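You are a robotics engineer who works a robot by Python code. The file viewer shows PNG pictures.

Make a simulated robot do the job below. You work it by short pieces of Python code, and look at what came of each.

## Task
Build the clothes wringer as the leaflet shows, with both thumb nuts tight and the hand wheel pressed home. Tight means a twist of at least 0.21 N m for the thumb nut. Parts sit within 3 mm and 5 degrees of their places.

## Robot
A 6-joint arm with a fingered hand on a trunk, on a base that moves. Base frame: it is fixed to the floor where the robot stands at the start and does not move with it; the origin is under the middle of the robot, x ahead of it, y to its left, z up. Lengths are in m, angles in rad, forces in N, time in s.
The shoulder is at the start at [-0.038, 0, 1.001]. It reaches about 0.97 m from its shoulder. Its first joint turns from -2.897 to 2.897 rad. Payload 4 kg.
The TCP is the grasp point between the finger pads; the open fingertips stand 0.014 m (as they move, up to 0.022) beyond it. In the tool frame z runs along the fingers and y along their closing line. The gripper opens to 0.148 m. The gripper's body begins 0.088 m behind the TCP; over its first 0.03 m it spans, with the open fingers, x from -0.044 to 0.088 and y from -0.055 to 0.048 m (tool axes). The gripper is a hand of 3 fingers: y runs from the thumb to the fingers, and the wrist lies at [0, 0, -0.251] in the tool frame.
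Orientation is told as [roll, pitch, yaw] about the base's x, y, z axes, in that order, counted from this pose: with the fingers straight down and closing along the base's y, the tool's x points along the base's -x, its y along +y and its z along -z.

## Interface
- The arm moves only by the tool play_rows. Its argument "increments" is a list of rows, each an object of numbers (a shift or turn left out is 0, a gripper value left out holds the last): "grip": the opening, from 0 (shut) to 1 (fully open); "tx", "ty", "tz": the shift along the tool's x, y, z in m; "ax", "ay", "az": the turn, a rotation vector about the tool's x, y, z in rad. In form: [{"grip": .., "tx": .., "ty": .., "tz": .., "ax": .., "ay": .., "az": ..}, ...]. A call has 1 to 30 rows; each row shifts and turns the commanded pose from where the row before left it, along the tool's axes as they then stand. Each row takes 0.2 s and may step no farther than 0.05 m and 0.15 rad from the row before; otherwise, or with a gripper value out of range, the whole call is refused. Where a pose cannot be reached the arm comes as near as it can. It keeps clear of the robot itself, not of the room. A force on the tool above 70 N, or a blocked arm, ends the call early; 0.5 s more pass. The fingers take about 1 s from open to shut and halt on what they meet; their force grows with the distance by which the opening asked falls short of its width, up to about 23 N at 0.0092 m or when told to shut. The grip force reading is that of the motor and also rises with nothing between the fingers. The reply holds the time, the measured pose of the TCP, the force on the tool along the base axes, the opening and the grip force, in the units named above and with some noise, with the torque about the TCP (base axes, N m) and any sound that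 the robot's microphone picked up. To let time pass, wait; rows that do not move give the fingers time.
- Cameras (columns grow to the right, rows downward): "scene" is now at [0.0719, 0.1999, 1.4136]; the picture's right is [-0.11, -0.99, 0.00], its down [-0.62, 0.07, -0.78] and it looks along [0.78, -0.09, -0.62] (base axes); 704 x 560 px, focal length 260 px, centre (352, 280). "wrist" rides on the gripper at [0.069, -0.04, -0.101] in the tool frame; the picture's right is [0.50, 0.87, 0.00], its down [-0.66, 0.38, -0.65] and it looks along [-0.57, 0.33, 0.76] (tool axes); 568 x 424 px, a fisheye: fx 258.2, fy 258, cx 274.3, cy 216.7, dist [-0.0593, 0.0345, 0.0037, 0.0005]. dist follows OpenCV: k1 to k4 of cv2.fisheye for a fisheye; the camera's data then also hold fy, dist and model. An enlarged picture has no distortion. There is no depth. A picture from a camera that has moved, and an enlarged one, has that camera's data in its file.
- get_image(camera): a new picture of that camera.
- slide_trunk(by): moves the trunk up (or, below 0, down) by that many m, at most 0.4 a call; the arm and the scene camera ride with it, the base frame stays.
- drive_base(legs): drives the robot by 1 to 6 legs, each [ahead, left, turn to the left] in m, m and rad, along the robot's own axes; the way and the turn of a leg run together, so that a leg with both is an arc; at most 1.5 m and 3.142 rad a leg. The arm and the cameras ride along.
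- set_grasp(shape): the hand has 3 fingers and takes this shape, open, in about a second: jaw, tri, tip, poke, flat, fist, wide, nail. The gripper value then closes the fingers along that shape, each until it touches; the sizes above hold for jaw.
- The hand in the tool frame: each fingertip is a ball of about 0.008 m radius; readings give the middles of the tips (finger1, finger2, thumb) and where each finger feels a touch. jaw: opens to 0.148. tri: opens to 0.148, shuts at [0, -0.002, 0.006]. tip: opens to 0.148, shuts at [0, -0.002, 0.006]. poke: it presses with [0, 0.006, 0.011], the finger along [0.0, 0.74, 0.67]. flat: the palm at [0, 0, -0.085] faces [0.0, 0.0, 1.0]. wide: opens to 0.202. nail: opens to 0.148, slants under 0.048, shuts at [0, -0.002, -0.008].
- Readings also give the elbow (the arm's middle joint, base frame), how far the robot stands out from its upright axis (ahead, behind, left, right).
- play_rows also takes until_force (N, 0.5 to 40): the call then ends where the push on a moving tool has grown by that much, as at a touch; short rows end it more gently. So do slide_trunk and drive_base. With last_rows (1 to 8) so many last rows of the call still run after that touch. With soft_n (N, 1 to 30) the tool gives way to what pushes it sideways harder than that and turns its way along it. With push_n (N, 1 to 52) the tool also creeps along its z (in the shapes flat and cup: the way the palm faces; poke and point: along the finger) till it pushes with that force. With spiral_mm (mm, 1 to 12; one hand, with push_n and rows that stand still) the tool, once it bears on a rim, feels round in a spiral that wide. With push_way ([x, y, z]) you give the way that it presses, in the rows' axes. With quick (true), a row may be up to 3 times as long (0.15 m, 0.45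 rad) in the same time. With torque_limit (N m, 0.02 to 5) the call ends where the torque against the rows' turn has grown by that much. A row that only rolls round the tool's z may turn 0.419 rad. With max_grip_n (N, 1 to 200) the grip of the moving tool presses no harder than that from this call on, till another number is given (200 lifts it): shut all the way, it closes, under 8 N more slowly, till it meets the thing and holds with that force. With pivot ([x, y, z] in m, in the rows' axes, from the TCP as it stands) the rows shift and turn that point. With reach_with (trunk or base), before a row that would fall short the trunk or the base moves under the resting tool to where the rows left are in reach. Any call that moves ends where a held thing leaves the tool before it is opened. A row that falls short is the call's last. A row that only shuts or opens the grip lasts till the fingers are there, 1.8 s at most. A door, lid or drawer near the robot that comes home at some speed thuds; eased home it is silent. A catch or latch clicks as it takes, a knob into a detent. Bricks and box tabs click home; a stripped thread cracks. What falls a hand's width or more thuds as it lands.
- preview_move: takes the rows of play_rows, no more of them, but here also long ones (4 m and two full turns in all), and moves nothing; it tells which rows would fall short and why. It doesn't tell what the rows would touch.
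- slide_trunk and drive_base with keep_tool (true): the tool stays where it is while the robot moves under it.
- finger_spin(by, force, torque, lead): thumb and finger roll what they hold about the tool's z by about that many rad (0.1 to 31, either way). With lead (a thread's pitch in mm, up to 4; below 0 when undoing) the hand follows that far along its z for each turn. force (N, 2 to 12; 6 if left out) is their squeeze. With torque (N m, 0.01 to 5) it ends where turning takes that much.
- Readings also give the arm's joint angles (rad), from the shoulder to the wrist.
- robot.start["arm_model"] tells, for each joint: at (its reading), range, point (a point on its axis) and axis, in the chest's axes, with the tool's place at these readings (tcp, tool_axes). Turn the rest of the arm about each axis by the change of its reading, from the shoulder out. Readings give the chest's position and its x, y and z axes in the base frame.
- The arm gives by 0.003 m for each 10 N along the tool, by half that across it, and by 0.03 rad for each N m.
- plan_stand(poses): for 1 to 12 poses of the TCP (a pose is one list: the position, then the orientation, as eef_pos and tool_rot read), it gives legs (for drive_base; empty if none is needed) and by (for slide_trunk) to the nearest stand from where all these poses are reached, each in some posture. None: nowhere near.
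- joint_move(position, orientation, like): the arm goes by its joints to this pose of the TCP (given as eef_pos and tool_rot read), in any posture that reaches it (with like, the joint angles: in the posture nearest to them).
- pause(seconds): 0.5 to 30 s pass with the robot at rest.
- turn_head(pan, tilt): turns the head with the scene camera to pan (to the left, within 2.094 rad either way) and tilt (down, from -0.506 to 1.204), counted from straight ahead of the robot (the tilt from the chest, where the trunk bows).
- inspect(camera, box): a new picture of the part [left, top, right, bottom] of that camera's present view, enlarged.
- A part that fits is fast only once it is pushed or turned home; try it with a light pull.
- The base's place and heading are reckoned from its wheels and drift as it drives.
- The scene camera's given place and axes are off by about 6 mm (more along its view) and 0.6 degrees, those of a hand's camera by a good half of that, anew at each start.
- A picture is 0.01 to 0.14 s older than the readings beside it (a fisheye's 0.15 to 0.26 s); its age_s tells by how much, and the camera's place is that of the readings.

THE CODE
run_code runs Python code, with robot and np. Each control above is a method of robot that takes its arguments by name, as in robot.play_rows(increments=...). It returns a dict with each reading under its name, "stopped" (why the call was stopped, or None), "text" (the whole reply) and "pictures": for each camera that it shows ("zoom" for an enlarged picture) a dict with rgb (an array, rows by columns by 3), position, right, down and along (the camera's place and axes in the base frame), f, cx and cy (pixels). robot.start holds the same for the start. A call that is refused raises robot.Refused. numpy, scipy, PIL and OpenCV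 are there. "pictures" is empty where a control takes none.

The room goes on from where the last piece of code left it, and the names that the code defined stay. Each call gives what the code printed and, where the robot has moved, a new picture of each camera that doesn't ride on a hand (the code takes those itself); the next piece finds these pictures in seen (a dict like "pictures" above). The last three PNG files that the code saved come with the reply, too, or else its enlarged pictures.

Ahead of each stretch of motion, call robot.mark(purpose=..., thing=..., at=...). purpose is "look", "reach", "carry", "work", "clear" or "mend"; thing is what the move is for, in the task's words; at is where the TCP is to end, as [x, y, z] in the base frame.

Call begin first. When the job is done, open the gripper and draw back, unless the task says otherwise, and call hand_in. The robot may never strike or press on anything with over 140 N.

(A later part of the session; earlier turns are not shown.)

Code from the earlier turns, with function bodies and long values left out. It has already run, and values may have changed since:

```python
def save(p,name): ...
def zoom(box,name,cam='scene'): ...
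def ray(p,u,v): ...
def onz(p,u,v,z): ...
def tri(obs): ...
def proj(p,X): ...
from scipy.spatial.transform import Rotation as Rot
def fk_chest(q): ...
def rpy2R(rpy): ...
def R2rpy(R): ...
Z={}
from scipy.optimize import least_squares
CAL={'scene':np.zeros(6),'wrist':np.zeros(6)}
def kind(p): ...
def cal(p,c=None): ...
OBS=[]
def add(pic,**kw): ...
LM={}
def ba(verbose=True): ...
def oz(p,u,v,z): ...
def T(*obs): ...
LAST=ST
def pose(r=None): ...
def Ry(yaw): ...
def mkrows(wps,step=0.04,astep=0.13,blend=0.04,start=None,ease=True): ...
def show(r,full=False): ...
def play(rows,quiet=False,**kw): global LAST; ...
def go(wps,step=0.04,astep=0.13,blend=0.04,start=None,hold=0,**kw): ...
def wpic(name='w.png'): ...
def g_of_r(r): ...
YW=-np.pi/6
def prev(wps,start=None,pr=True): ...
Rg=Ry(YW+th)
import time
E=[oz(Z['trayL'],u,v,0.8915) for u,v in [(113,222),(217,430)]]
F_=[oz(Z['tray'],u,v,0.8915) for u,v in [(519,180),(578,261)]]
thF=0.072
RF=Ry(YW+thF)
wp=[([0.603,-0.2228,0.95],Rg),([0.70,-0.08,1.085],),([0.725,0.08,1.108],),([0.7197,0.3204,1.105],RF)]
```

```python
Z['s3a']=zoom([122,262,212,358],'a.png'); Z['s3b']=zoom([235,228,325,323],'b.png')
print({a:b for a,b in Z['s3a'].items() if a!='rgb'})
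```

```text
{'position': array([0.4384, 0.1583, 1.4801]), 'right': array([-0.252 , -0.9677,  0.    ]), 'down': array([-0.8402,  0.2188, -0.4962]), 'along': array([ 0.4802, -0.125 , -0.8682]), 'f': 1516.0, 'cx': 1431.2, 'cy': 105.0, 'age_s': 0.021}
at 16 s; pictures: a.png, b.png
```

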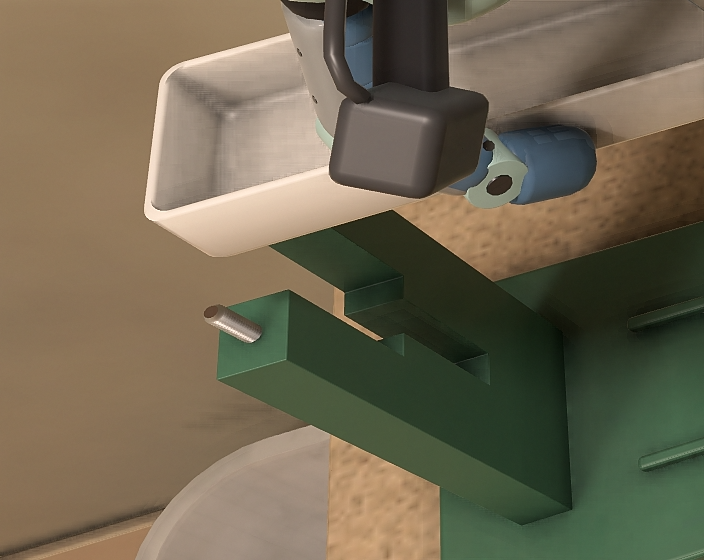

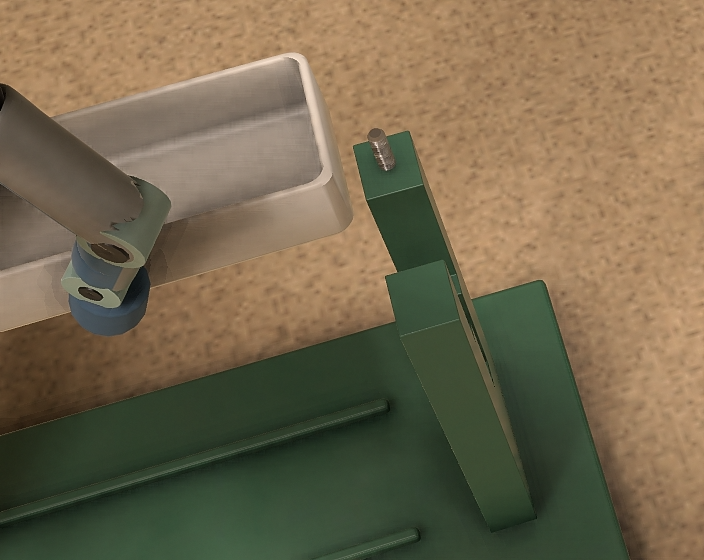

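```python
add(Z['w3a'],R_of=(125,383),R_if=(215,382),R_ib=(255,485),R_ob=(174,485),footRi=(426,227),footRo=(377,227),hL=(69,460))
add(Z['f2'],R_if=(370,240),R_of=(422,225),R_ob=(408,171),R_ib=(356,185))
add(Z['s3b'],R_if=(402,336),R_of=(461,319),R_ob=(444,260),R_ib=(386,275))
add(Z['w3b'],L_if=(328,389),L_of=(401,388),L_ib=(287,471),footLi=(109,267),footLo=(149,267),studL=(384,457),sbF=(132,376),sbB=(121,404),stBn=(172,456),stBw=(164,476),stFn=(186,422),stFw=(195,400))
add(Z['f1'],L_of=(66,291),L_if=(132,273),L_ib=(135,205),footLo=(359,431),footLi=(406,416),studL=(61,226),sbF=(327,296),sbB=(326,265),stBn=(246,213),stBw=(245,192),stFn=(245,247),stFw=(246,268))
add(Z['s3a'],L_of=(218,380),L_if=(286,360),L_ib=(289,290),studL=(213,313),footLo=(521,524),footLi=(571,509),sbF=(490,385),sbB=(488,354))
ba()
```

```text
cost 42.16053991492825 n 87
scene [  3.8  -4.    6.3  -2.4 -10.6   5.6] [2.2 2.2 2.3 2.8 2.2 1.6]
wrist [ 0.4 -0.7 -0.4  0.3 -3.9  0. ] [1.8 1.9 2.1 2.2 1.9 1.4]
L_ib [0.7081 0.4517 1.0487] [1.8 2.2 2.9]
L_if [0.686  0.4523 1.0452] [1.7 2.  2.7]
L_of [0.6841 0.4708 1.0462] [1.7 2.  2.6]
R_ib [0.7292 0.2179 1.0424] [1.8 1.7 2.5]
R_if [0.7052 0.216  1.0415] [1.8 1.7 2.5]
R_ob [0.7304 0.1984 1.0424] [1.8 1.7 2.5]
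R_of [0.7064 0.1966 1.0422] [1.7 1.7 2.5]
footLi [0.6847 0.451  0.8777] [1.9 2.1 3.4]
footLo [0.6832 0.4698 0.8782] [1.9 2.2 3.4]
footRi [0.7045 0.2168 0.8711] [1.7 1.7 2.5]
footRo [0.7057 0.1973 0.8712] [1.7 1.7 2.5]
hL [0.8083 0.0405 0.8843] [1.6 1.7 2.5]
hR [ 0.8808 -0.2116  0.8844] [1.8 1.8 2.9]
knob [ 0.727  -0.3675  0.9025] [1.6 2.  2.7]
nutA [ 0.8252 -0.3266  0.8801] [1.6 1.8 2.6]
nutB [ 0.8921 -0.3793  0.8794] [1.7 1.8 2.7]
peg1 [ 0.6841 -0.322   0.8697] [1.6 1.8 2.6]
peg2 [ 0.6284 -0.3965  0.8693] [1.6 2.1 2.6]
pin1 [ 0.8761 -0.2951  0.9105] [1.6 1.7 2.6]
pin2 [ 0.8346 -0.3954  0.9095] [1.7 1.9 2.8]
red1 [ 0.6121 -0.3636  0.885 ] [1.6 2.  2.6]
red2 [ 0.6454 -0.4049  0.885 ] [1.6 2.1 2.8]
sbB [0.7288 0.4519 0.9395] [2.2 2.5 4. ]
sbF [0.7172 0.4525 0.9366] [2.1 2.3 3.7]
stBn [0.7291 0.4515 0.9929] [2.4 2.8 4.3]
stBw [0.7371 0.4517 0.9939] [2.7 3.1 4.7]
stFn [0.7162 0.4516 0.9916] [2.1 2.5 3.7]
stFw [0.7081 0.451  0.9913] [2.  2.4 3.5]
studL [0.6965 0.4619 1.0639] [1.7 2.  2.6]
tBL [0.8732 0.0568 0.886 ] [1.8 1.7 2.9]
tBR [ 0.892  -0.2222  0.886 ] [1.8 1.8 3. ]
tFL [0.7958 0.0521 0.8823] [1.7 1.7 2.8]
tFR [ 0.8145 -0.2281  0.8821] [1.7 1.8 2.9]
big []
pose dev dict_values([[0.0, -0.0, 0.0, -0.0, -0.2, 0.1], [0.0, 0.3, -0.3, -0.3, 0.5, -0.5], [0.2, -0.2, 0.2, 0.0, 0.7, -1.6], [-0.2, -0.1, 0.0, 0.3, -1.5, 2.1]])
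at 16 s; pictures: none, as the robot has not moved
```

```python
OBS[:]=[o for o in OBS if o[0] not in ('tFL','tFR')]
add(Z['w3a'],RsbF=(404,363),RsbB=(413,402),RstFw=(345,395),RstFn=(353,422),RstBn=(366,464),RstBw=(373,490))
add(Z['f1'],LB_if=(139,122),LB_of=(76,139),LB_ib=(141,62),LB_ob=(79,77),footLib=(398,246))
add(Z['f2'],RB_if=(340,117),RB_of=(390,103),RB_ob=(377,54),RB_ib=(326,68),studR=(347,58))
add(Z['s3b'],RB_if=(367,200),RB_of=(424,184),RB_ob=(408,130),RB_ib=(352,146),studR=(376,134))
add(Z['w2c'],footRob=(238,341))
FP=dict(cx=.7335,cy=.336,yaw=.075,zb=.874,H=.170,t=.02,w=.04,g=.118,ws=.0155,ns=.0065,zs=.116,zl=.062,sh=.019,sx=.0278)
def fmodel(F):
    g,t,w,ws,ns,H=F['g'],F['t'],F['w'],F['ws'],F['ns'],F['H']
    m={'L_if':(-w,g,H),'L_of':(-w,g+t,H),'L_ib':(-ws,g,H),'R_if':(-w,-g,H),'R_of':(-w,-g-t,H),'R_ib':(-ws,-g,H),'R_ob':(-ws,-g-t,H),
    'footLi':(-w,g,0),'footLo':(-w,g+t,0),'footRi':(-w,-g,0),'footRo':(-w,-g-t,0),'footLib':(w,g,0),'footRob':(w,-g-t,0),
    'sbF':(-ns,g,F['zl']),'sbB':(ns,g,F['zl']),'RsbF':(-ns,-g,F['zl']),'RsbB':(ns,-g,F['zl']),
    'LB_if':(ws,g,H),'LB_of':(ws,g+t,H),'LB_ib':(w,g,H),'LB_ob':(w,g+t,H),'RB_if':(ws,-g,H),'RB_of':(ws,-g-t,H),'RB_ib':(w,-g,H),'RB_ob':(w,-g-t,H),
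    'studL':(-F['sx'],g+t/2,H+F['sh']),'studR':(F['sx'],-g-t/2,H+F['sh'])}
    for s,sg in (('',1),('R',-1)):
        m[s+'stFw']=(-ws,sg*g,F['zs']);m[s+'stFn']=(-ns,sg*g,F['zs']);m[s+'stBn']=(ns,sg*g,F['zs']);m[s+'stBw']=(ws,sg*g,F['zs'])
    Rz=Rot.from_euler('z',F['yaw']).as_matrix(); c=np.array([F['cx'],F['cy'],F['zb']])
    return {k:c+Rz@np.array(v) for k,v in m.items()}
LEVEL=[('tBL','tBR'),('red1','red2'),('nutA','nutB'),('pin1','pin2'),('hL','hR'),('peg1','peg2')]
def ba(verbose=True,lm=False):
    fm=fmodel(FP); fk=list(FP)
    names=sorted({o[0] for o in OBS if sum(x[0]==o[0] for x in OBS)>1 and o[0] not in fm})
    X0=[LM[k] if k in LM else tri([(cal(p),u,v) for n,p,u,v in OBS if n==k])[0] for k in names]
    ob=[o for o in OBS if o[0] in names or o[0] in fm]
    pics={}
    for o in ob: pics.setdefault(id(o[1]),(o[1],[]))[1].append(o)
    poses={};pk={}
    for pid,(p,_) in pics.items():
        key=None
        for kk in poses:
            if kk[0]==kind(p) and np.linalg.norm(np.array(kk[1:])-p['position'])<0.0015: key=kk
        if key is None: key=(kind(p),)+tuple(p['position']); poses[key]=len(poses)
        pk[pid]=poses[key]
    nP=len(poses); o1=12+6*nP; o2=o1+len(fk)
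    def f(x,det=False):
        cs={'scene':x[:6],'wrist':x[6:12]}; D=x[12:o1].reshape(-1,6); X=dict(zip(names,x[o2:].reshape(-1,3))); X.update(fmodel(dict(zip(fk,x[o1:o2])))); res=[];dd=[]
        for pid,(p,os_) in pics.items():
            q=cal(p,cs[kind(p)]+D[pk[pid]]); uv=proj(q,np.array([X[o[0]] for o in os_]))-np.array([o[2:] for o in os_]); res.append(uv.ravel()/1.0)
            if det: dd+= [(o[0],kind(p),pk[pid],e.round(1).tolist()) for o,e in zip(os_,uv)]
        if det: return dd
        res+= [x[:3]/np.array([.004,.004,.007]),x[3:6]/.007,x[6:9]/.0025,x[9:12]/.004,(D/np.array([.0004]*3+[.001]*3)).ravel(),[(X[a][2]-X[b][2])/.0002 for a,b in LEVEL]]
        return np.concatenate(res)
    s=least_squares(f,np.concatenate([CAL['scene'],CAL['wrist'],np.zeros(6*nP),list(FP.values()),np.ravel(X0)]),x_scale=0.001)
    CAL['scene']=s.x[:6];CAL['wrist']=s.x[6:12]; FP.update(zip(fk,s.x[o1:o2]))
    sd=np.sqrt(np.diag(np.linalg.inv(s.jac.T@s.jac)))
    for i,k in enumerate(names): LM[k]=s.x[o2:].reshape(-1,3)[i]
    LM.update(fmodel(FP))
    if verbose:
        print('cost',s.cost,'n',len(ob)); print('scene',(CAL['scene']*1000).round(1),(sd[:6]*1000).round(1)); print('wrist',(CAL['wrist']*1000).round(1),(sd[6:12]*1000).round(1))
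        print({k:(round(float(FP[k]),4),round(float(e*1000),1)) for k,e in zip(fk,sd[o1:o2])})
        if lm:
            for k in names: print(k,LM[k].round(4))
        print('big',[d for d in f(s.x,True) if np.abs(d[3]).max()>2])
        print('pose dev',[(s.x[12+6*i:18+6*i]*1000).round(1).tolist() for k,i in poses.items()])
ba(lm=True)
def toF(X): return Rot.from_euler('z',-FP['yaw']).apply(np.array(X)-[FP['cx'],FP['cy'],FP['zb']])
def frF(X): return Rot.from_euler('z',FP['yaw']).apply(np.array(X,float))+[FP['cx'],FP['cy'],FP['zb']]
p,R=pose(); zr=p[2]+0.004
print('TCP',toF(p))
for z in (zr-0.002,zr,zr+0.002):
  print(round(z,4),'wL',toF([oz(Z['w3c'],u,v,z) for u,v in [(400,252),(205,458),(110,211),(380,209)]]).round(4).tolist())
  print('   sL',toF([oz(Z['s3a'],u,v,z) for u,v in [(145,203),(160,85),(175,218),(330,173),(190,59),(280,35)]]).round(4).tolist())
  print('   sR',toF([oz(Z['s3b'],u,v,z) for u,v in [(306,62),(333,170),(280,53),(60,113),(315,188),(180,226)]]).round(4).tolist())
print('rails',toF([oz(Z['w3a'],u,v,FP['zb']+.004) for u,v in [(505,250),(528,409)]]).round(4),toF([oz(Z['w3b'],u,v,FP['zb']+.004) for u,v in [(46,288),(20,413)]]).round(4))
```

```text
cost 73.17561456451502 n 105
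scene [ 1.1 -4.   6.2 -2.7 -7.9  3.9] [1.7 1.8 2.3 1.4 1.5 1.4]
wrist [ 0.6 -0.7 -0.5 -1.  -3.7  0.2] [1.5 1.9 2.1 1.1 1.4 1.2]
{'cx': (0.7353, 1.6), 'cy': (0.3387, 1.5), 'yaw': (0.0738, 1.3), 'zb': (0.8714, 2.4), 'H': (0.1719, 0.4), 't': (0.0196, 0.1), 'w': (0.0399, 0.1), 'g': (0.1187, 0.3), 'ws': (0.0157, 0.1), 'ns': (0.0069, 0.1), 'zs': (0.1128, 0.4), 'zl': (0.0586, 0.4), 'sh': (0.0176, 0.2), 'sx': (0.0279, 0.2)}
hL [0.808  0.0412 0.8845]
hR [ 0.8812 -0.211   0.8845]
knob [ 0.7272 -0.3669  0.9034]
nutA [ 0.8256 -0.3261  0.8805]
nutB [ 0.8921 -0.3784  0.8805]
peg1 [ 0.6845 -0.3217  0.8701]
peg2 [ 0.6286 -0.3959  0.8701]
pin1 [ 0.8764 -0.2945  0.911 ]
pin2 [ 0.8344 -0.3944  0.911 ]
red1 [ 0.6123 -0.3631  0.8857]
red2 [ 0.6457 -0.4045  0.8857]
tBL [0.8733 0.0578 0.8859]
tBR [ 0.8925 -0.2217  0.8859]
big []
pose dev [[0.0, -0.0, 0.0, -0.1, -0.2, 0.1], [0.0, 0.4, -0.4, -0.0, 0.9, -1.4], [0.1, -0.0, 0.1, -0.1, 1.1, -2.7], [-0.2, -0.4, 0.3, 0.0, -2.2, 4.1]]
TCP [-0.01563238 -0.01651767  0.23398901]
1.1074 wL [[-0.018, 0.1171, 0.236], [0.0206, 0.1152, 0.236], [-0.0241, 0.0787, 0.236], [-0.0245, 0.1103, 0.236]]
   sL [[-0.0184, 0.1155, 0.236], [0.0207, 0.1143, 0.236], [-0.0259, 0.1074, 0.236], [-0.0252, 0.0677, 0.236], [0.0272, 0.1067, 0.236], [0.0274, 0.0824, 0.236]]
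   sR [[0.0246, -0.1173, 0.236], [-0.0179, -0.1177, 0.236], [0.0307, -0.1104, 0.236], [0.0297, -0.0439, 0.236], [-0.0225, -0.1115, 0.236], [-0.0228, -0.0724, 0.236]]
1.1094 wL [[-0.0196, 0.1144, 0.238], [0.0183, 0.1126, 0.238], [-0.0255, 0.0768, 0.238], [-0.0259, 0.1077, 0.238]]
   sL [[-0.0199, 0.114, 0.238], [0.0189, 0.1128, 0.238], [-0.0274, 0.106, 0.238], [-0.0267, 0.0665, 0.238], [0.0254, 0.1053, 0.238], [0.0256, 0.0811, 0.238]]
   sR [[0.0228, -0.1176, 0.238], [-0.0194, -0.1179, 0.238], [0.0289, -0.1107, 0.238], [0.0279, -0.0445, 0.238], [-0.024, -0.1118, 0.238], [-0.0243, -0.0729, 0.238]]
1.1114 wL [[-0.0212, 0.1117, 0.24], [0.0159, 0.1099, 0.24], [-0.027, 0.0749, 0.24], [-0.0273, 0.1052, 0.24]]
   sL [[-0.0214, 0.1125, 0.24], [0.0171, 0.1114, 0.24], [-0.0289, 0.1045, 0.24], [-0.0282, 0.0652, 0.24], [0.0236, 0.1038, 0.24], [0.0238, 0.0797, 0.24]]
   sR [[0.0211, -0.1178, 0.24], [-0.021, -0.1182, 0.24], [0.0271, -0.1109, 0.24], [0.0261, -0.0452, 0.24], [-0.0255, -0.1121, 0.24], [-0.0258, -0.0734, 0.24]]
rails [[-0.0319 -0.0879  0.004 ]
 [ 0.0318 -0.0876  0.004 ]] [[-0.0324  0.0885  0.004 ]
 [ 0.0309  0.0885  0.004 ]]
at 16 s; pictures: none, as the robot has not moved
```

```python
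def rotz(a): return Rot.from_euler('z',a).as_matrix()
def regrip(pc,target,dyaw=0.0,Rt=None):
    # TCP pose that brings the held point pc (base frame, now) to target with the turn dyaw
    p,R=pose(); Rn=rotz(dyaw)@R if Rt is None else Rt
    return np.array(target)-Rn@(R.T@(np.array(pc)-p)),Rn
pc=frF([0.0016,-0.0016,0.237]); 
pt,Rt=regrip(pc,frF([0,0,0.201]),Rt=rpy2R([-0.001,-0.003,LAST['tool_rot'][2]-0.015]))
r=go([(pt,Rt)],step=0.015); time.sleep(0.5)
Z['s4a']=zoom([130,270,220,365],'a.png'); Z['s4b']=zoom([240,235,330,330],'b.png'); W4=wpic()
```

```text
t 17.6 pos [0.719, 0.3233, 1.0697] rot [0.001, -0.002, -0.465] F [-0.1, -0.6, -1.6] M [-0.02, 0.02, 0.01] open 0.061 gf 11.9  
    fingertips: [[0.0279, 0.0122, 0.0045], [-0.0409, 0.0229, 0.0061], [-0.0003, -0.0338, 0.0046]]
    touch: [[0.0228, 0.0149, 0.0036], [-0.0366, 0.0198, 0.0058], [-0.0046, -0.0313, 0.0048]]
    joint angles: [-0.852, 0.267, 0.0, 1.632, -0.129, 1.14, -0.211]
    joints allow a turn about the tool's z of: [3.142, -2.793]
   err mm [0.  0.5 0.4] rot mrad [ 2.2 -0.   0. ]
at 18 s; pictures: scene, a.png, b.png, w.png
```

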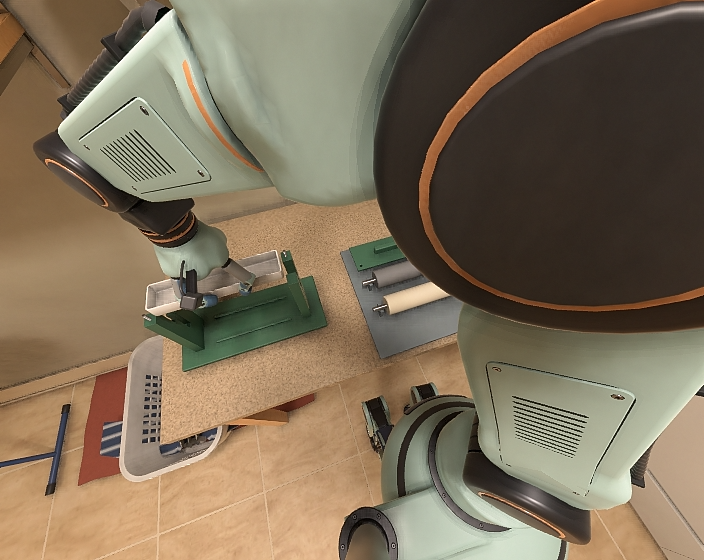

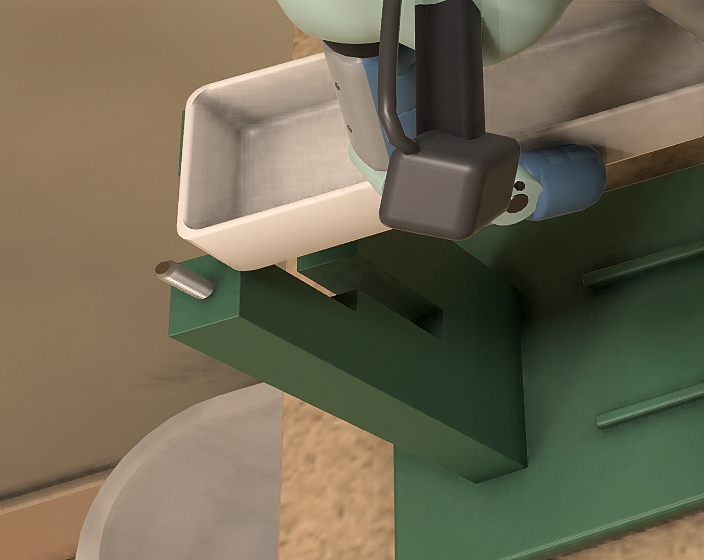

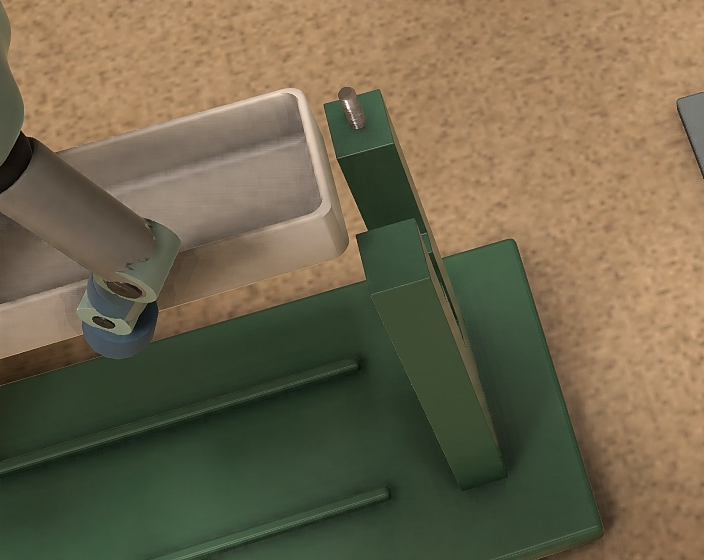

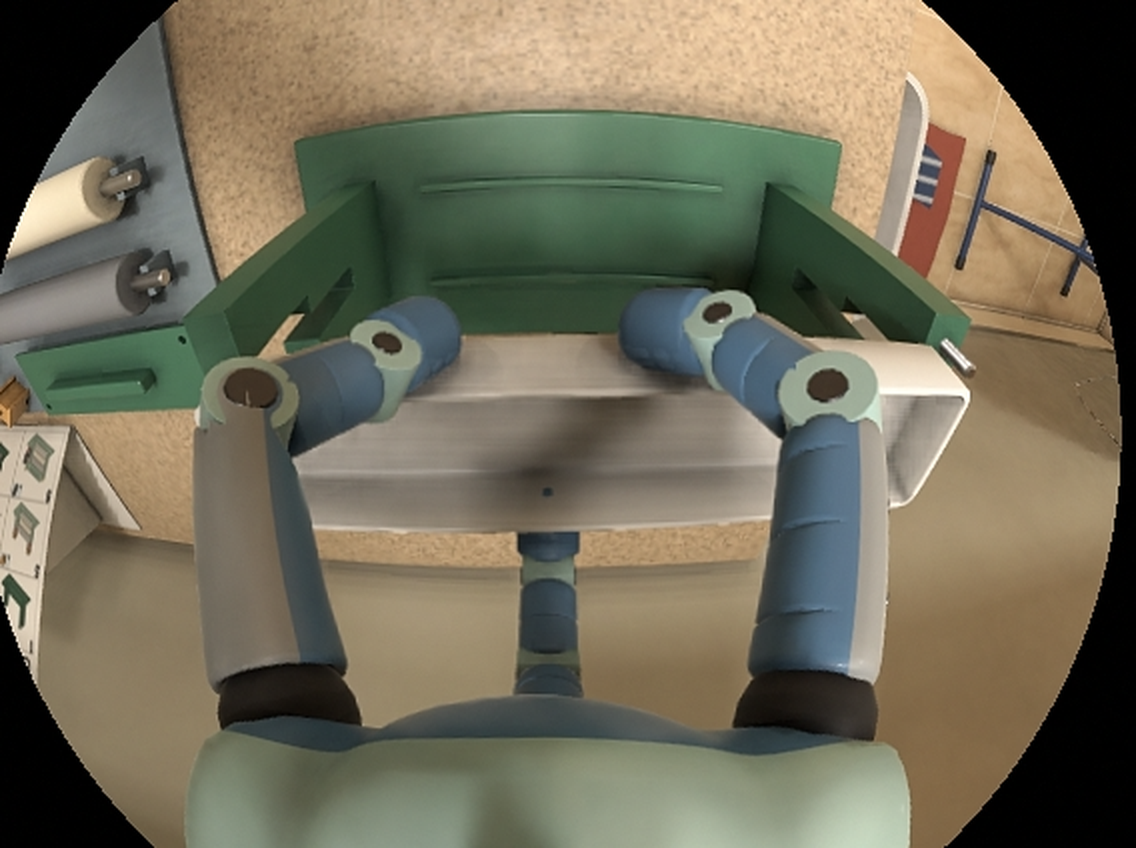

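```python
Z['w4c']=zoom([425,150,498,265],'c.png','wrist')
p,R=pose(); zr=p[2]+0.004
for z in (zr-0.002,zr,zr+0.002):
  print(round(z,4))
  print('   sL',toF([oz(Z['s4a'],u,v,z) for u,v in [(177,222),(185,108),(205,235),(370,186),(215,83),(315,56)]]).round(4).tolist())
  print('   sR',toF([oz(Z['s4b'],u,v,z) for u,v in [(305,97),(332,203),(280,88),(70,146),(315,219),(185,257)]]).round(4).tolist())
print(proj(cal(Z['s4b']),[LM['R_ib'],LM['RB_if']]),proj(cal(Z['s4a']),[LM['L_if'],LM['L_of']]))
```

```text
1.0717
   sL [[-0.0207, 0.1184, 0.2003], [0.0185, 0.1181, 0.2003], [-0.0277, 0.1106, 0.2003], [-0.027, 0.0653, 0.2003], [0.0247, 0.1098, 0.2003], [0.0247, 0.081, 0.2003]]
   sR [[0.0221, -0.1161, 0.2003], [-0.021, -0.1165, 0.2003], [0.0284, -0.1091, 0.2003], [0.0277, -0.0414, 0.2003], [-0.0251, -0.1104, 0.2003], [-0.0255, -0.0701, 0.2003]]
1.0737
   sL [[-0.0221, 0.1171, 0.2023], [0.0169, 0.1167, 0.2023], [-0.0291, 0.1092, 0.2023], [-0.0284, 0.0642, 0.2023], [0.0231, 0.1085, 0.2023], [0.0231, 0.0798, 0.2023]]
   sR [[0.0205, -0.1164, 0.2023], [-0.0224, -0.1168, 0.2023], [0.0267, -0.1093, 0.2023], [0.0261, -0.042, 0.2023], [-0.0264, -0.1106, 0.2023], [-0.0269, -0.0705, 0.2023]]
1.0757
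   sL [[-0.0235, 0.1157, 0.2043], [0.0153, 0.1153, 0.2043], [-0.0305, 0.1079, 0.2043], [-0.0297, 0.0631, 0.2043], [0.0215, 0.1072, 0.2043], [0.0215, 0.0786, 0.2043]]
   sR [[0.0189, -0.1166, 0.2043], [-0.0238, -0.117, 0.2043], [0.0251, -0.1096, 0.2043], [0.0245, -0.0425, 0.2043], [-0.0278, -0.1109, 0.2043], [-0.0283, -0.071, 0.2043]]
[[356.32838808 233.798016  ]
 [337.58642676 158.58758518]] [[239.1532636  316.07890597]
 [169.31538267 336.46291537]]
at 18 s; pictures: c.png
```

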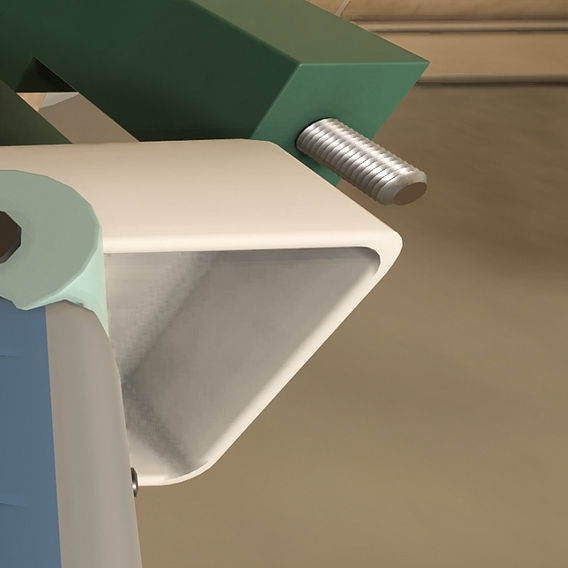

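```python
pc=frF([-0.001,0.0,0.2016])
pt,Rt=regrip(pc,frF([0,0,0.025+0.011]),Rt=rpy2R([0.0,-0.003,LAST['tool_rot'][2]-0.012]))
p,R=pose()
r=go([([pt[0],pt[1],p[2]-0.03],Rt),(pt,Rt)],step=0.016,blend=0.0); time.sleep(0.5)
Z['s5a']=zoom([180,290,270,365],'a.png'); Z['s5b']=zoom([240,270,330,345],'b.png'); W5=wpic()
```

```text
t 20.3 pos [0.719, 0.3241, 0.9041] rot [0.0, 0.001, -0.481] F [0.1, -0.1, -0.9] M [-0.04, 0.02, -0.02] open 0.0606 gf 12.3  
    fingertips: [[0.0279, 0.0122, 0.0045], [-0.0415, 0.0216, 0.006], [-0.0003, -0.0338, 0.0046]]
    touch: [[0.0226, 0.015, 0.004], [-0.0374, 0.0197, 0.0062], [-0.0047, -0.0312, 0.0051]]
    joint angles: [-0.813, 0.49, 0.0, 1.806, -0.166, 0.745, -0.164]
    joints allow a turn about the tool's z of: [3.142, -2.793]
   err mm [-0.8  0.5 -0. ] rot mrad [ 1.8  3.5 -4. ]
at 20 s; pictures: scene, a.png, b.png, w.png
```

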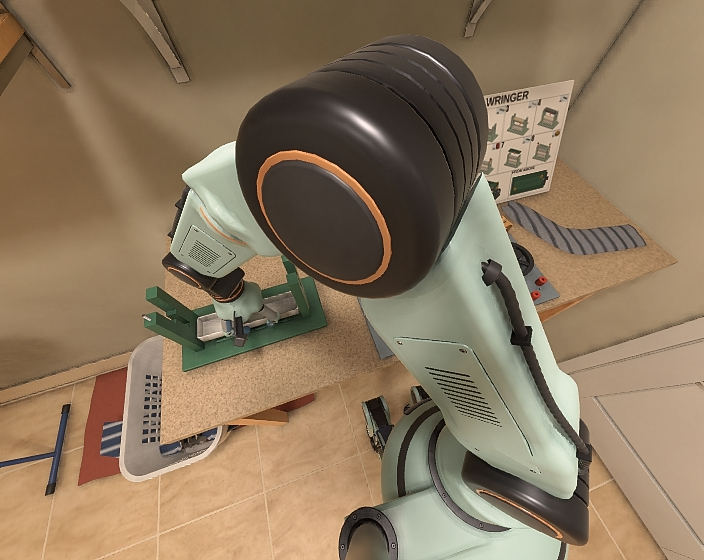

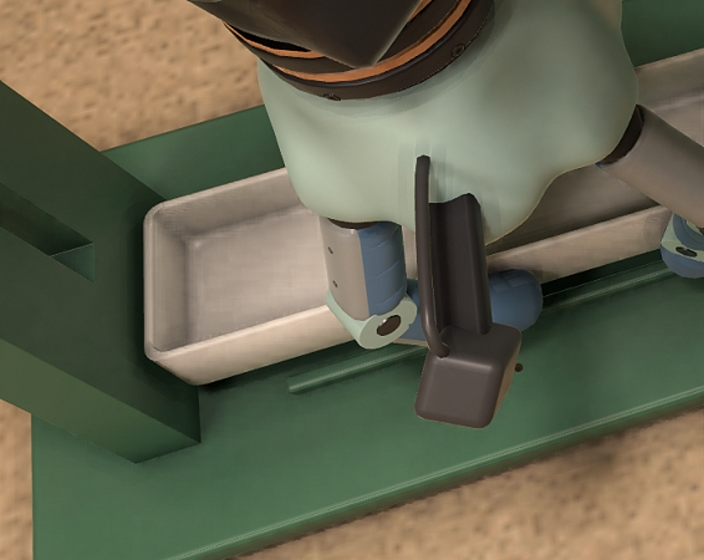

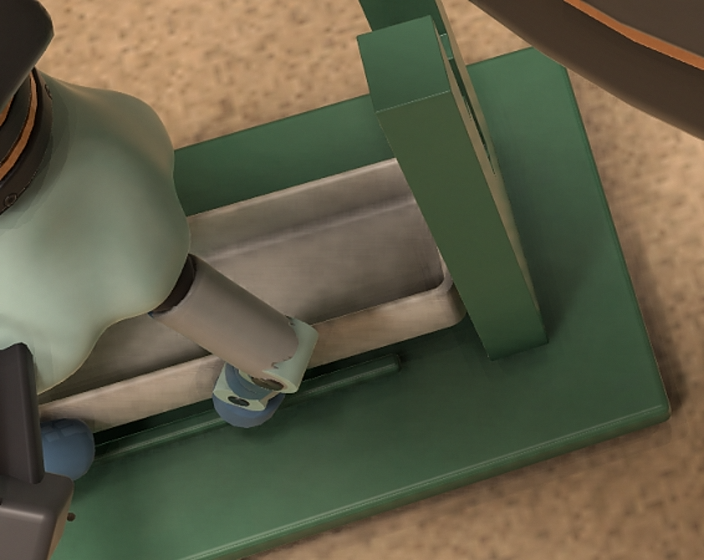

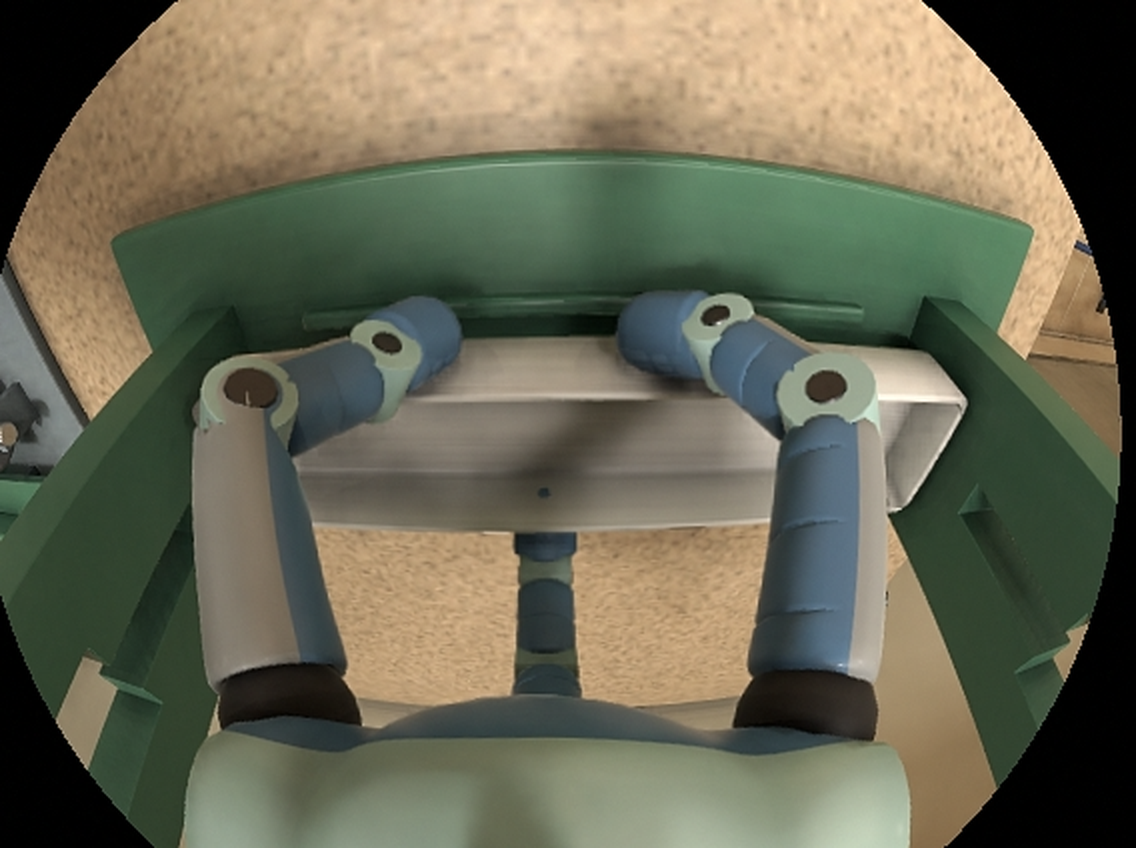

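```python
p,R=pose(); zr=p[2]+0.0035
print('   sL',toF([oz(Z['s5a'],u,v,zr) for u,v in [(144,345),(144,220),(170,356),(320,311),(165,202),(280,170)]]).round(4).tolist())
print('   sR',toF([oz(Z['s5b'],u,v,zr) for u,v in [(390,159),(200,213),(435,294),(325,325)]]).round(4).tolist())
Z['w5a']=zoom([215,130,325,220],'a.png','wrist');Z['w5b']=zoom([400,135,500,275],'b.png','wrist');Z['w5c']=zoom([70,135,180,240],'c.png','wrist')
```

```text
sL [[-0.0196, 0.1166, 0.0362], [0.0221, 0.1149, 0.0362], [-0.0257, 0.1093, 0.0362], [-0.0261, 0.0652, 0.0362], [0.0261, 0.1084, 0.0362], [0.0255, 0.0733, 0.0362]]
   sR [[0.0238, -0.1059, 0.0362], [0.0246, -0.0432, 0.0362], [-0.0283, -0.1093, 0.0362], [-0.0273, -0.0741, 0.0362]]
at 20 s; pictures: a.png, b.png, c.png
```

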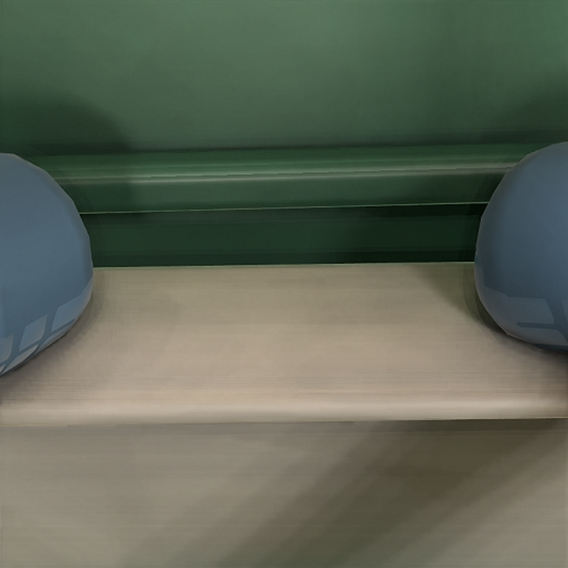

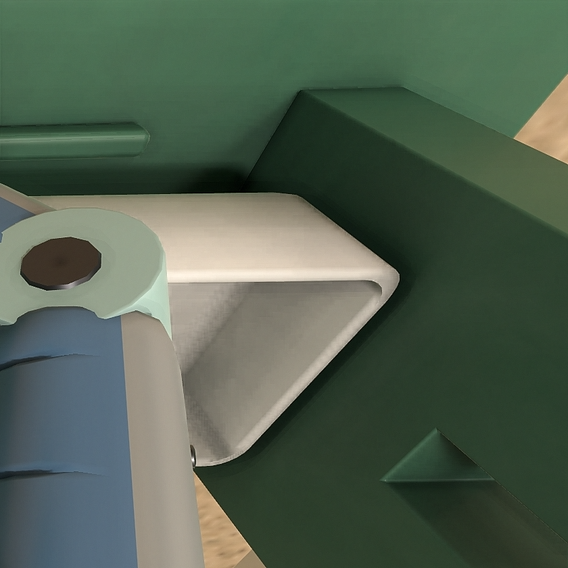

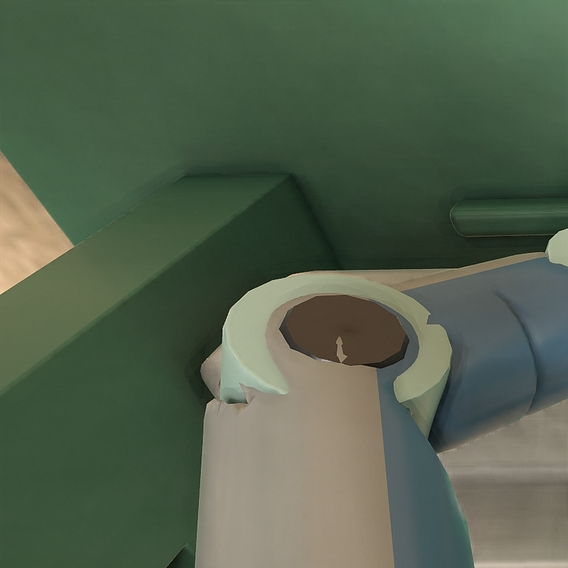

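```python
add(Z['w5b'],footLi=(301,90),footLo=(403,87),sbF=(435,429),sbB=(382,481)); add(Z['w5c'],footRi=(289,174),footRo=(186,177))
pc=frF([-0.001,0.0,0.0362])
pt,Rt=regrip(pc,frF([0,0,0.025-0.004]),Rt=rpy2R([0.0,-0.001,LAST['tool_rot'][2]+0.008]))
p,R=pose()
r=go([([pt[0],pt[1],p[2]-0.004],Rt),(pt,Rt)],step=0.003,blend=0.0,until_force=4); 
r=play([{},{}])
ba()
Z['s6a']=zoom([180,290,270,365],'a.png'); Z['s6b']=zoom([240,270,330,345],'b.png'); W6=wpic()
```

```text
t 21.9 pos [0.7213, 0.3233, 0.8963] rot [0.001, -0.002, -0.473] F [0.4, 0.3, 1.3] M [-0.04, 0.0, 0.02] open 0.0613 gf 12.0 STOP stopped in row 6: the force on the tool changed by as much as was asked; the commanded pose now lies on the row's line, as far along as the tool got
    fingertips: [[0.0272, 0.0134, 0.0029], [-0.0424, 0.0217, 0.006], [-0.0007, -0.0341, 0.0035]]
    touch: [[0.0227, 0.0148, 0.0033], [-0.0381, 0.0186, 0.0064], [-0.0054, -0.0307, 0.0057]]
    joint angles: [-0.81, 0.506, 0.0, 1.805, -0.169, 0.731, -0.173]
    joints allow a turn about the tool's z of: [3.142, -2.793]
    stopped in row 6: the force on the tool changed by as much as was asked; the commanded pose now lies on the row's line, as far along as the tool got
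   err mm [ 1.2 -0.7  7.4] rot mrad [ 0.4 -1.3  0. ]
t 22.6 pos [0.7217, 0.3233, 0.896] rot [0.003, -0.002, -0.474] F [0.0, 1.3, 0.0] M [-0.02, 0.01, -0.05] open 0.0612 gf 11.8  
    mean force: [0.49, 0.12, 0.58]
    fingertips: [[0.0284, 0.0105, 0.0034], [-0.0407, 0.0228, 0.0055], [-0.0007, -0.0341, 0.0035]]
    touch: [[0.0221, 0.0144, 0.0042], [-0.0366, 0.0206, 0.0053], [-0.0047, -0.0307, 0.0052]]
    joint angles: [-0.81, 0.506, 0.0, 1.806, -0.169, 0.728, -0.169]
    joints allow a turn about the tool's z of: [3.142, -2.793]
cost 98.96540446277187 n 111
scene [ 1.4 -4.2  6.2 -2.7 -7.5  4.7] [1.7 1.8 2.3 1.3 1.4 1.3]
wrist [ 1.8 -0.7 -0.5 -0.7 -7.4 -1. ] [1.5 1.8 2.1 1.  1.2 1.1]
{'cx': (0.7367, 1.5), 'cy': (0.3388, 1.5), 'yaw': (0.0724, 1.1), 'zb': (0.8689, 2.4), 'H': (0.1729, 0.3), 't': (0.0196, 0.1), 'w': (0.0401, 0.1), 'g': (0.1192, 0.2), 'ws': (0.0158, 0.1), 'ns': (0.0068, 0.1), 'zs': (0.1134, 0.3), 'zl': (0.0588, 0.2), 'sh': (0.0177, 0.2), 'sx': (0.0281, 0.2)}
big [('L_ib', 'wrist', 3, [-2.3, 0.3])]
pose dev [[0.0, -0.0, 0.0, -0.1, -0.2, 0.1], [0.1, 0.3, -0.4, 0.3, 0.9, -0.9], [-0.3, -0.2, 0.4, 0.4, -0.4, -2.6], [-0.4, -0.3, 1.5, -0.4, -2.3, 5.3], [0.7, 0.2, -1.4, -0.3, 1.3, -1.8]]
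at 23 s; pictures: scene, a.png, b.png, w.png
```

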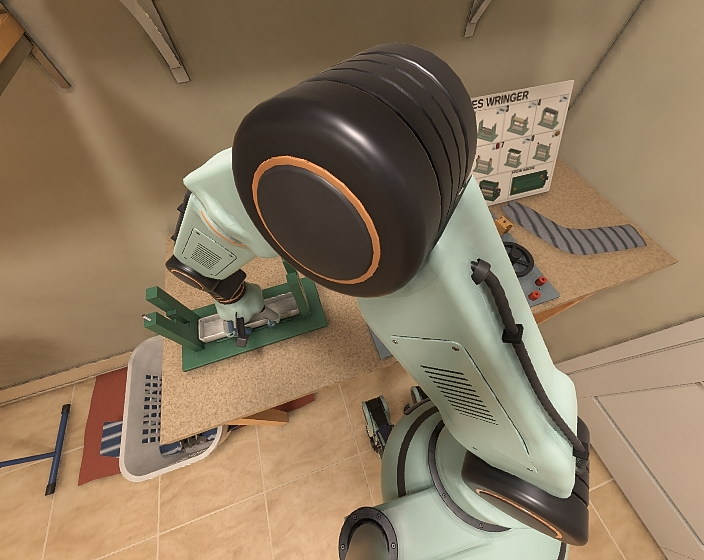

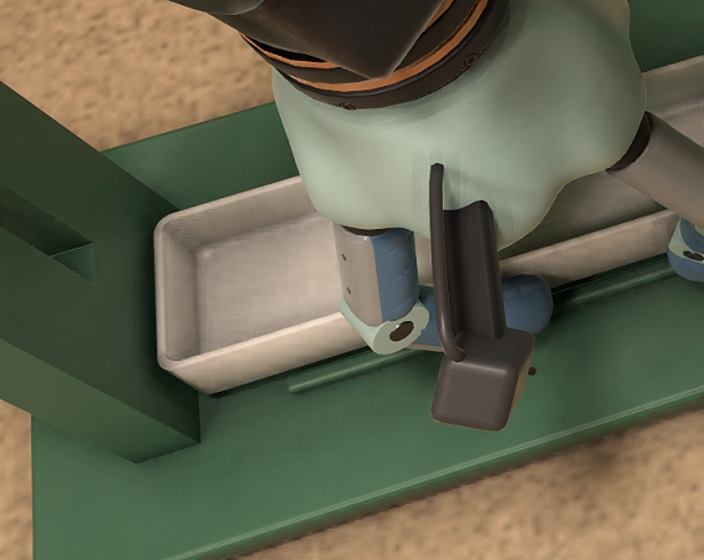

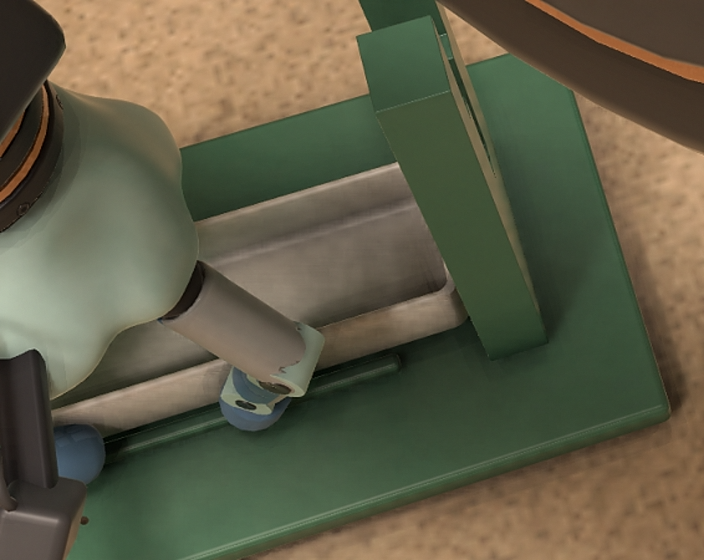

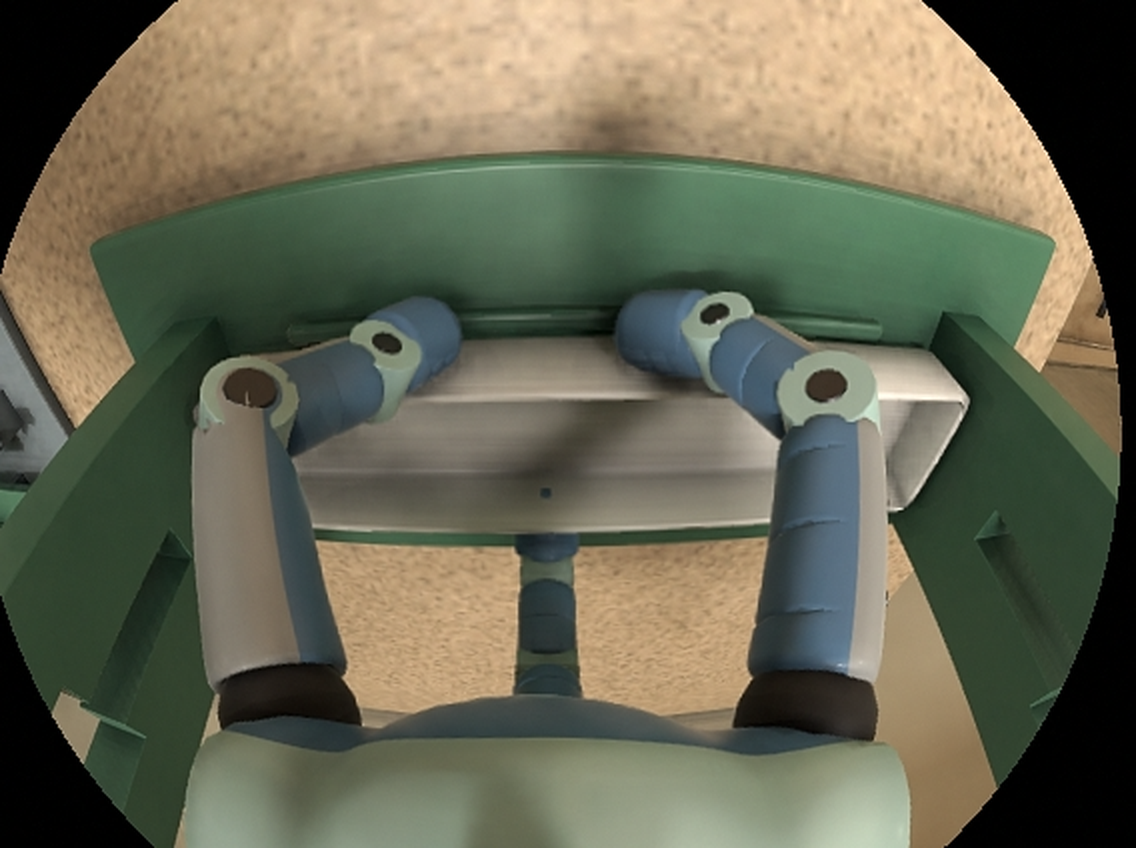

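```python
Z['w6a']=zoom([215,135,325,225],'a.png','wrist');Z['w6b']=zoom([410,140,510,280],'b.png','wrist')
for h in (0.025,0.028,0.031):
    zr=FP['zb']+h
    print(h,'sL',toF([oz(Z['s6a'],u,v,zr) for u,v in [(155,352),(154,232),(182,364),(335,317),(175,212),(295,178)]]).round(4)[:,:2].tolist())
    print('   sR',toF([oz(Z['s6b'],u,v,zr) for u,v in [(394,163),(205,218),(437,296),(328,328)]]).round(4)[:,:2].tolist())
```

```text
0.025 sL [[-0.0174, 0.1195], [0.0234, 0.1181], [-0.0241, 0.1118], [-0.0241, 0.0657], [0.0283, 0.1114], [0.0277, 0.0739]]
   sR [[0.0287, -0.1063], [0.029, -0.0423], [-0.0237, -0.1093], [-0.0231, -0.0735]]
0.028 sL [[-0.0189, 0.1181], [0.0217, 0.1166], [-0.0255, 0.1104], [-0.0255, 0.0645], [0.0266, 0.11], [0.026, 0.0727]]
   sR [[0.0269, -0.1065], [0.0273, -0.043], [-0.0251, -0.1095], [-0.0246, -0.0739]]
0.031 sL [[-0.0204, 0.1166], [0.0201, 0.1152], [-0.0269, 0.109], [-0.027, 0.0634], [0.0249, 0.1086], [0.0243, 0.0715]]
   sR [[0.0252, -0.1068], [0.0256, -0.0436], [-0.0266, -0.1098], [-0.026, -0.0744]]
at 23 s; pictures: a.png, b.png
```

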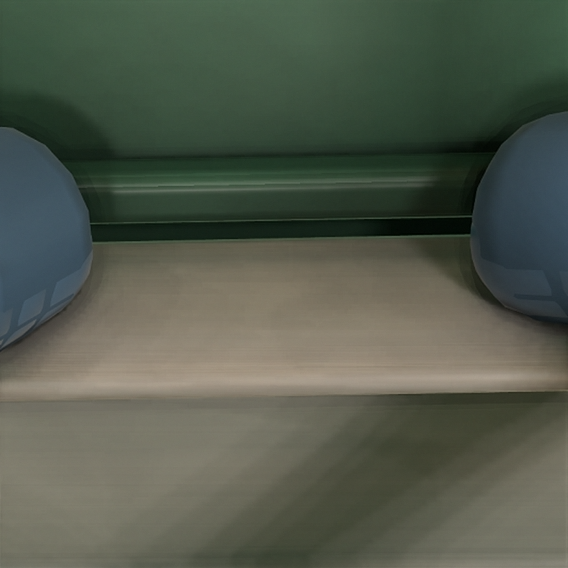

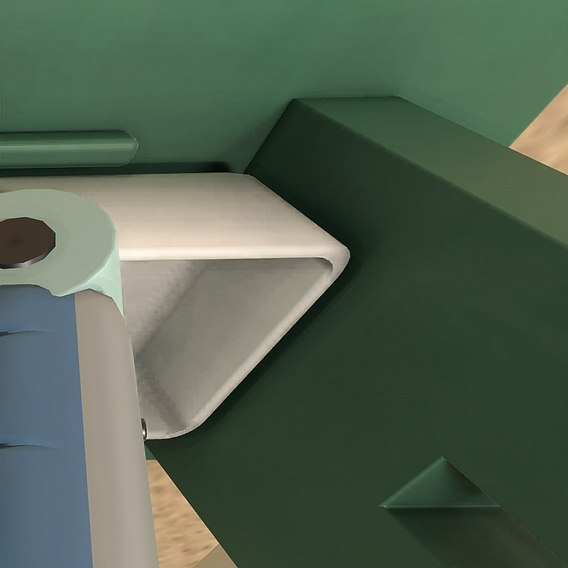

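```python
p,R=pose()
r=go([(p+[-0.0015,0,-0.0005],R),(p+[-0.0015,0,-0.005],R)],step=0.002,blend=0.0,until_force=5); 
r=play([{},{}])
Z['w6a2']=zoom([215,135,325,225],'a.png','wrist');Z['w6b2']=zoom([410,140,510,280],'b.png','wrist')
```

```text
t 23.9 pos [0.7209, 0.3235, 0.8959] rot [0.004, -0.005, -0.471] F [2.2, 0.6, 0.6] M [0.01, -0.08, 0.06] open 0.061 gf 12.3 STOP stopped in row 4: the force on the tool changed by as much as was asked; the commanded pose now lies on the row's line, as far along as the tool got
    fingertips: [[0.0274, 0.0129, 0.0039], [-0.0406, 0.0217, 0.0054], [0.0002, -0.0329, 0.0043]]
    touch: [[0.0222, 0.0149, 0.0037], [-0.0376, 0.0206, 0.0071], [-0.0052, -0.031, 0.0047]]
    joint angles: [-0.812, 0.504, 0.0, 1.81, -0.173, 0.723, -0.169]
    joints allow a turn about the tool's z of: [3.142, -2.793]
    stopped in row 4: the force on the tool changed by as much as was asked; the commanded pose now lies on the row's line, as far along as the tool got
   err mm [0.7 0.2 4.9] rot mrad [-0.5 -3.1  3. ]
t 24.5 pos [0.7204, 0.3219, 0.896] rot [0.006, -0.005, -0.469] F [2.5, 1.2, 0.1] M [0.0, -0.07, 0.14] open 0.061 gf 11.7  
    mean force: [2.31, 0.61, 0.3]
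    fingertips: [[0.0262, 0.0118, 0.0033], [-0.0419, 0.0228, 0.0057], [0.0002, -0.0329, 0.0043]]
    touch: [[0.022, 0.0152, 0.0031], [-0.0377, 0.0208, 0.0064], [-0.0046, -0.0295, 0.0051]]
    joint angles: [-0.812, 0.503, 0.0, 1.815, -0.176, 0.717, -0.166]
    joints allow a turn about the tool's z of: [3.142, -2.793]
at 25 s; pictures: scene, a.png, b.png
```

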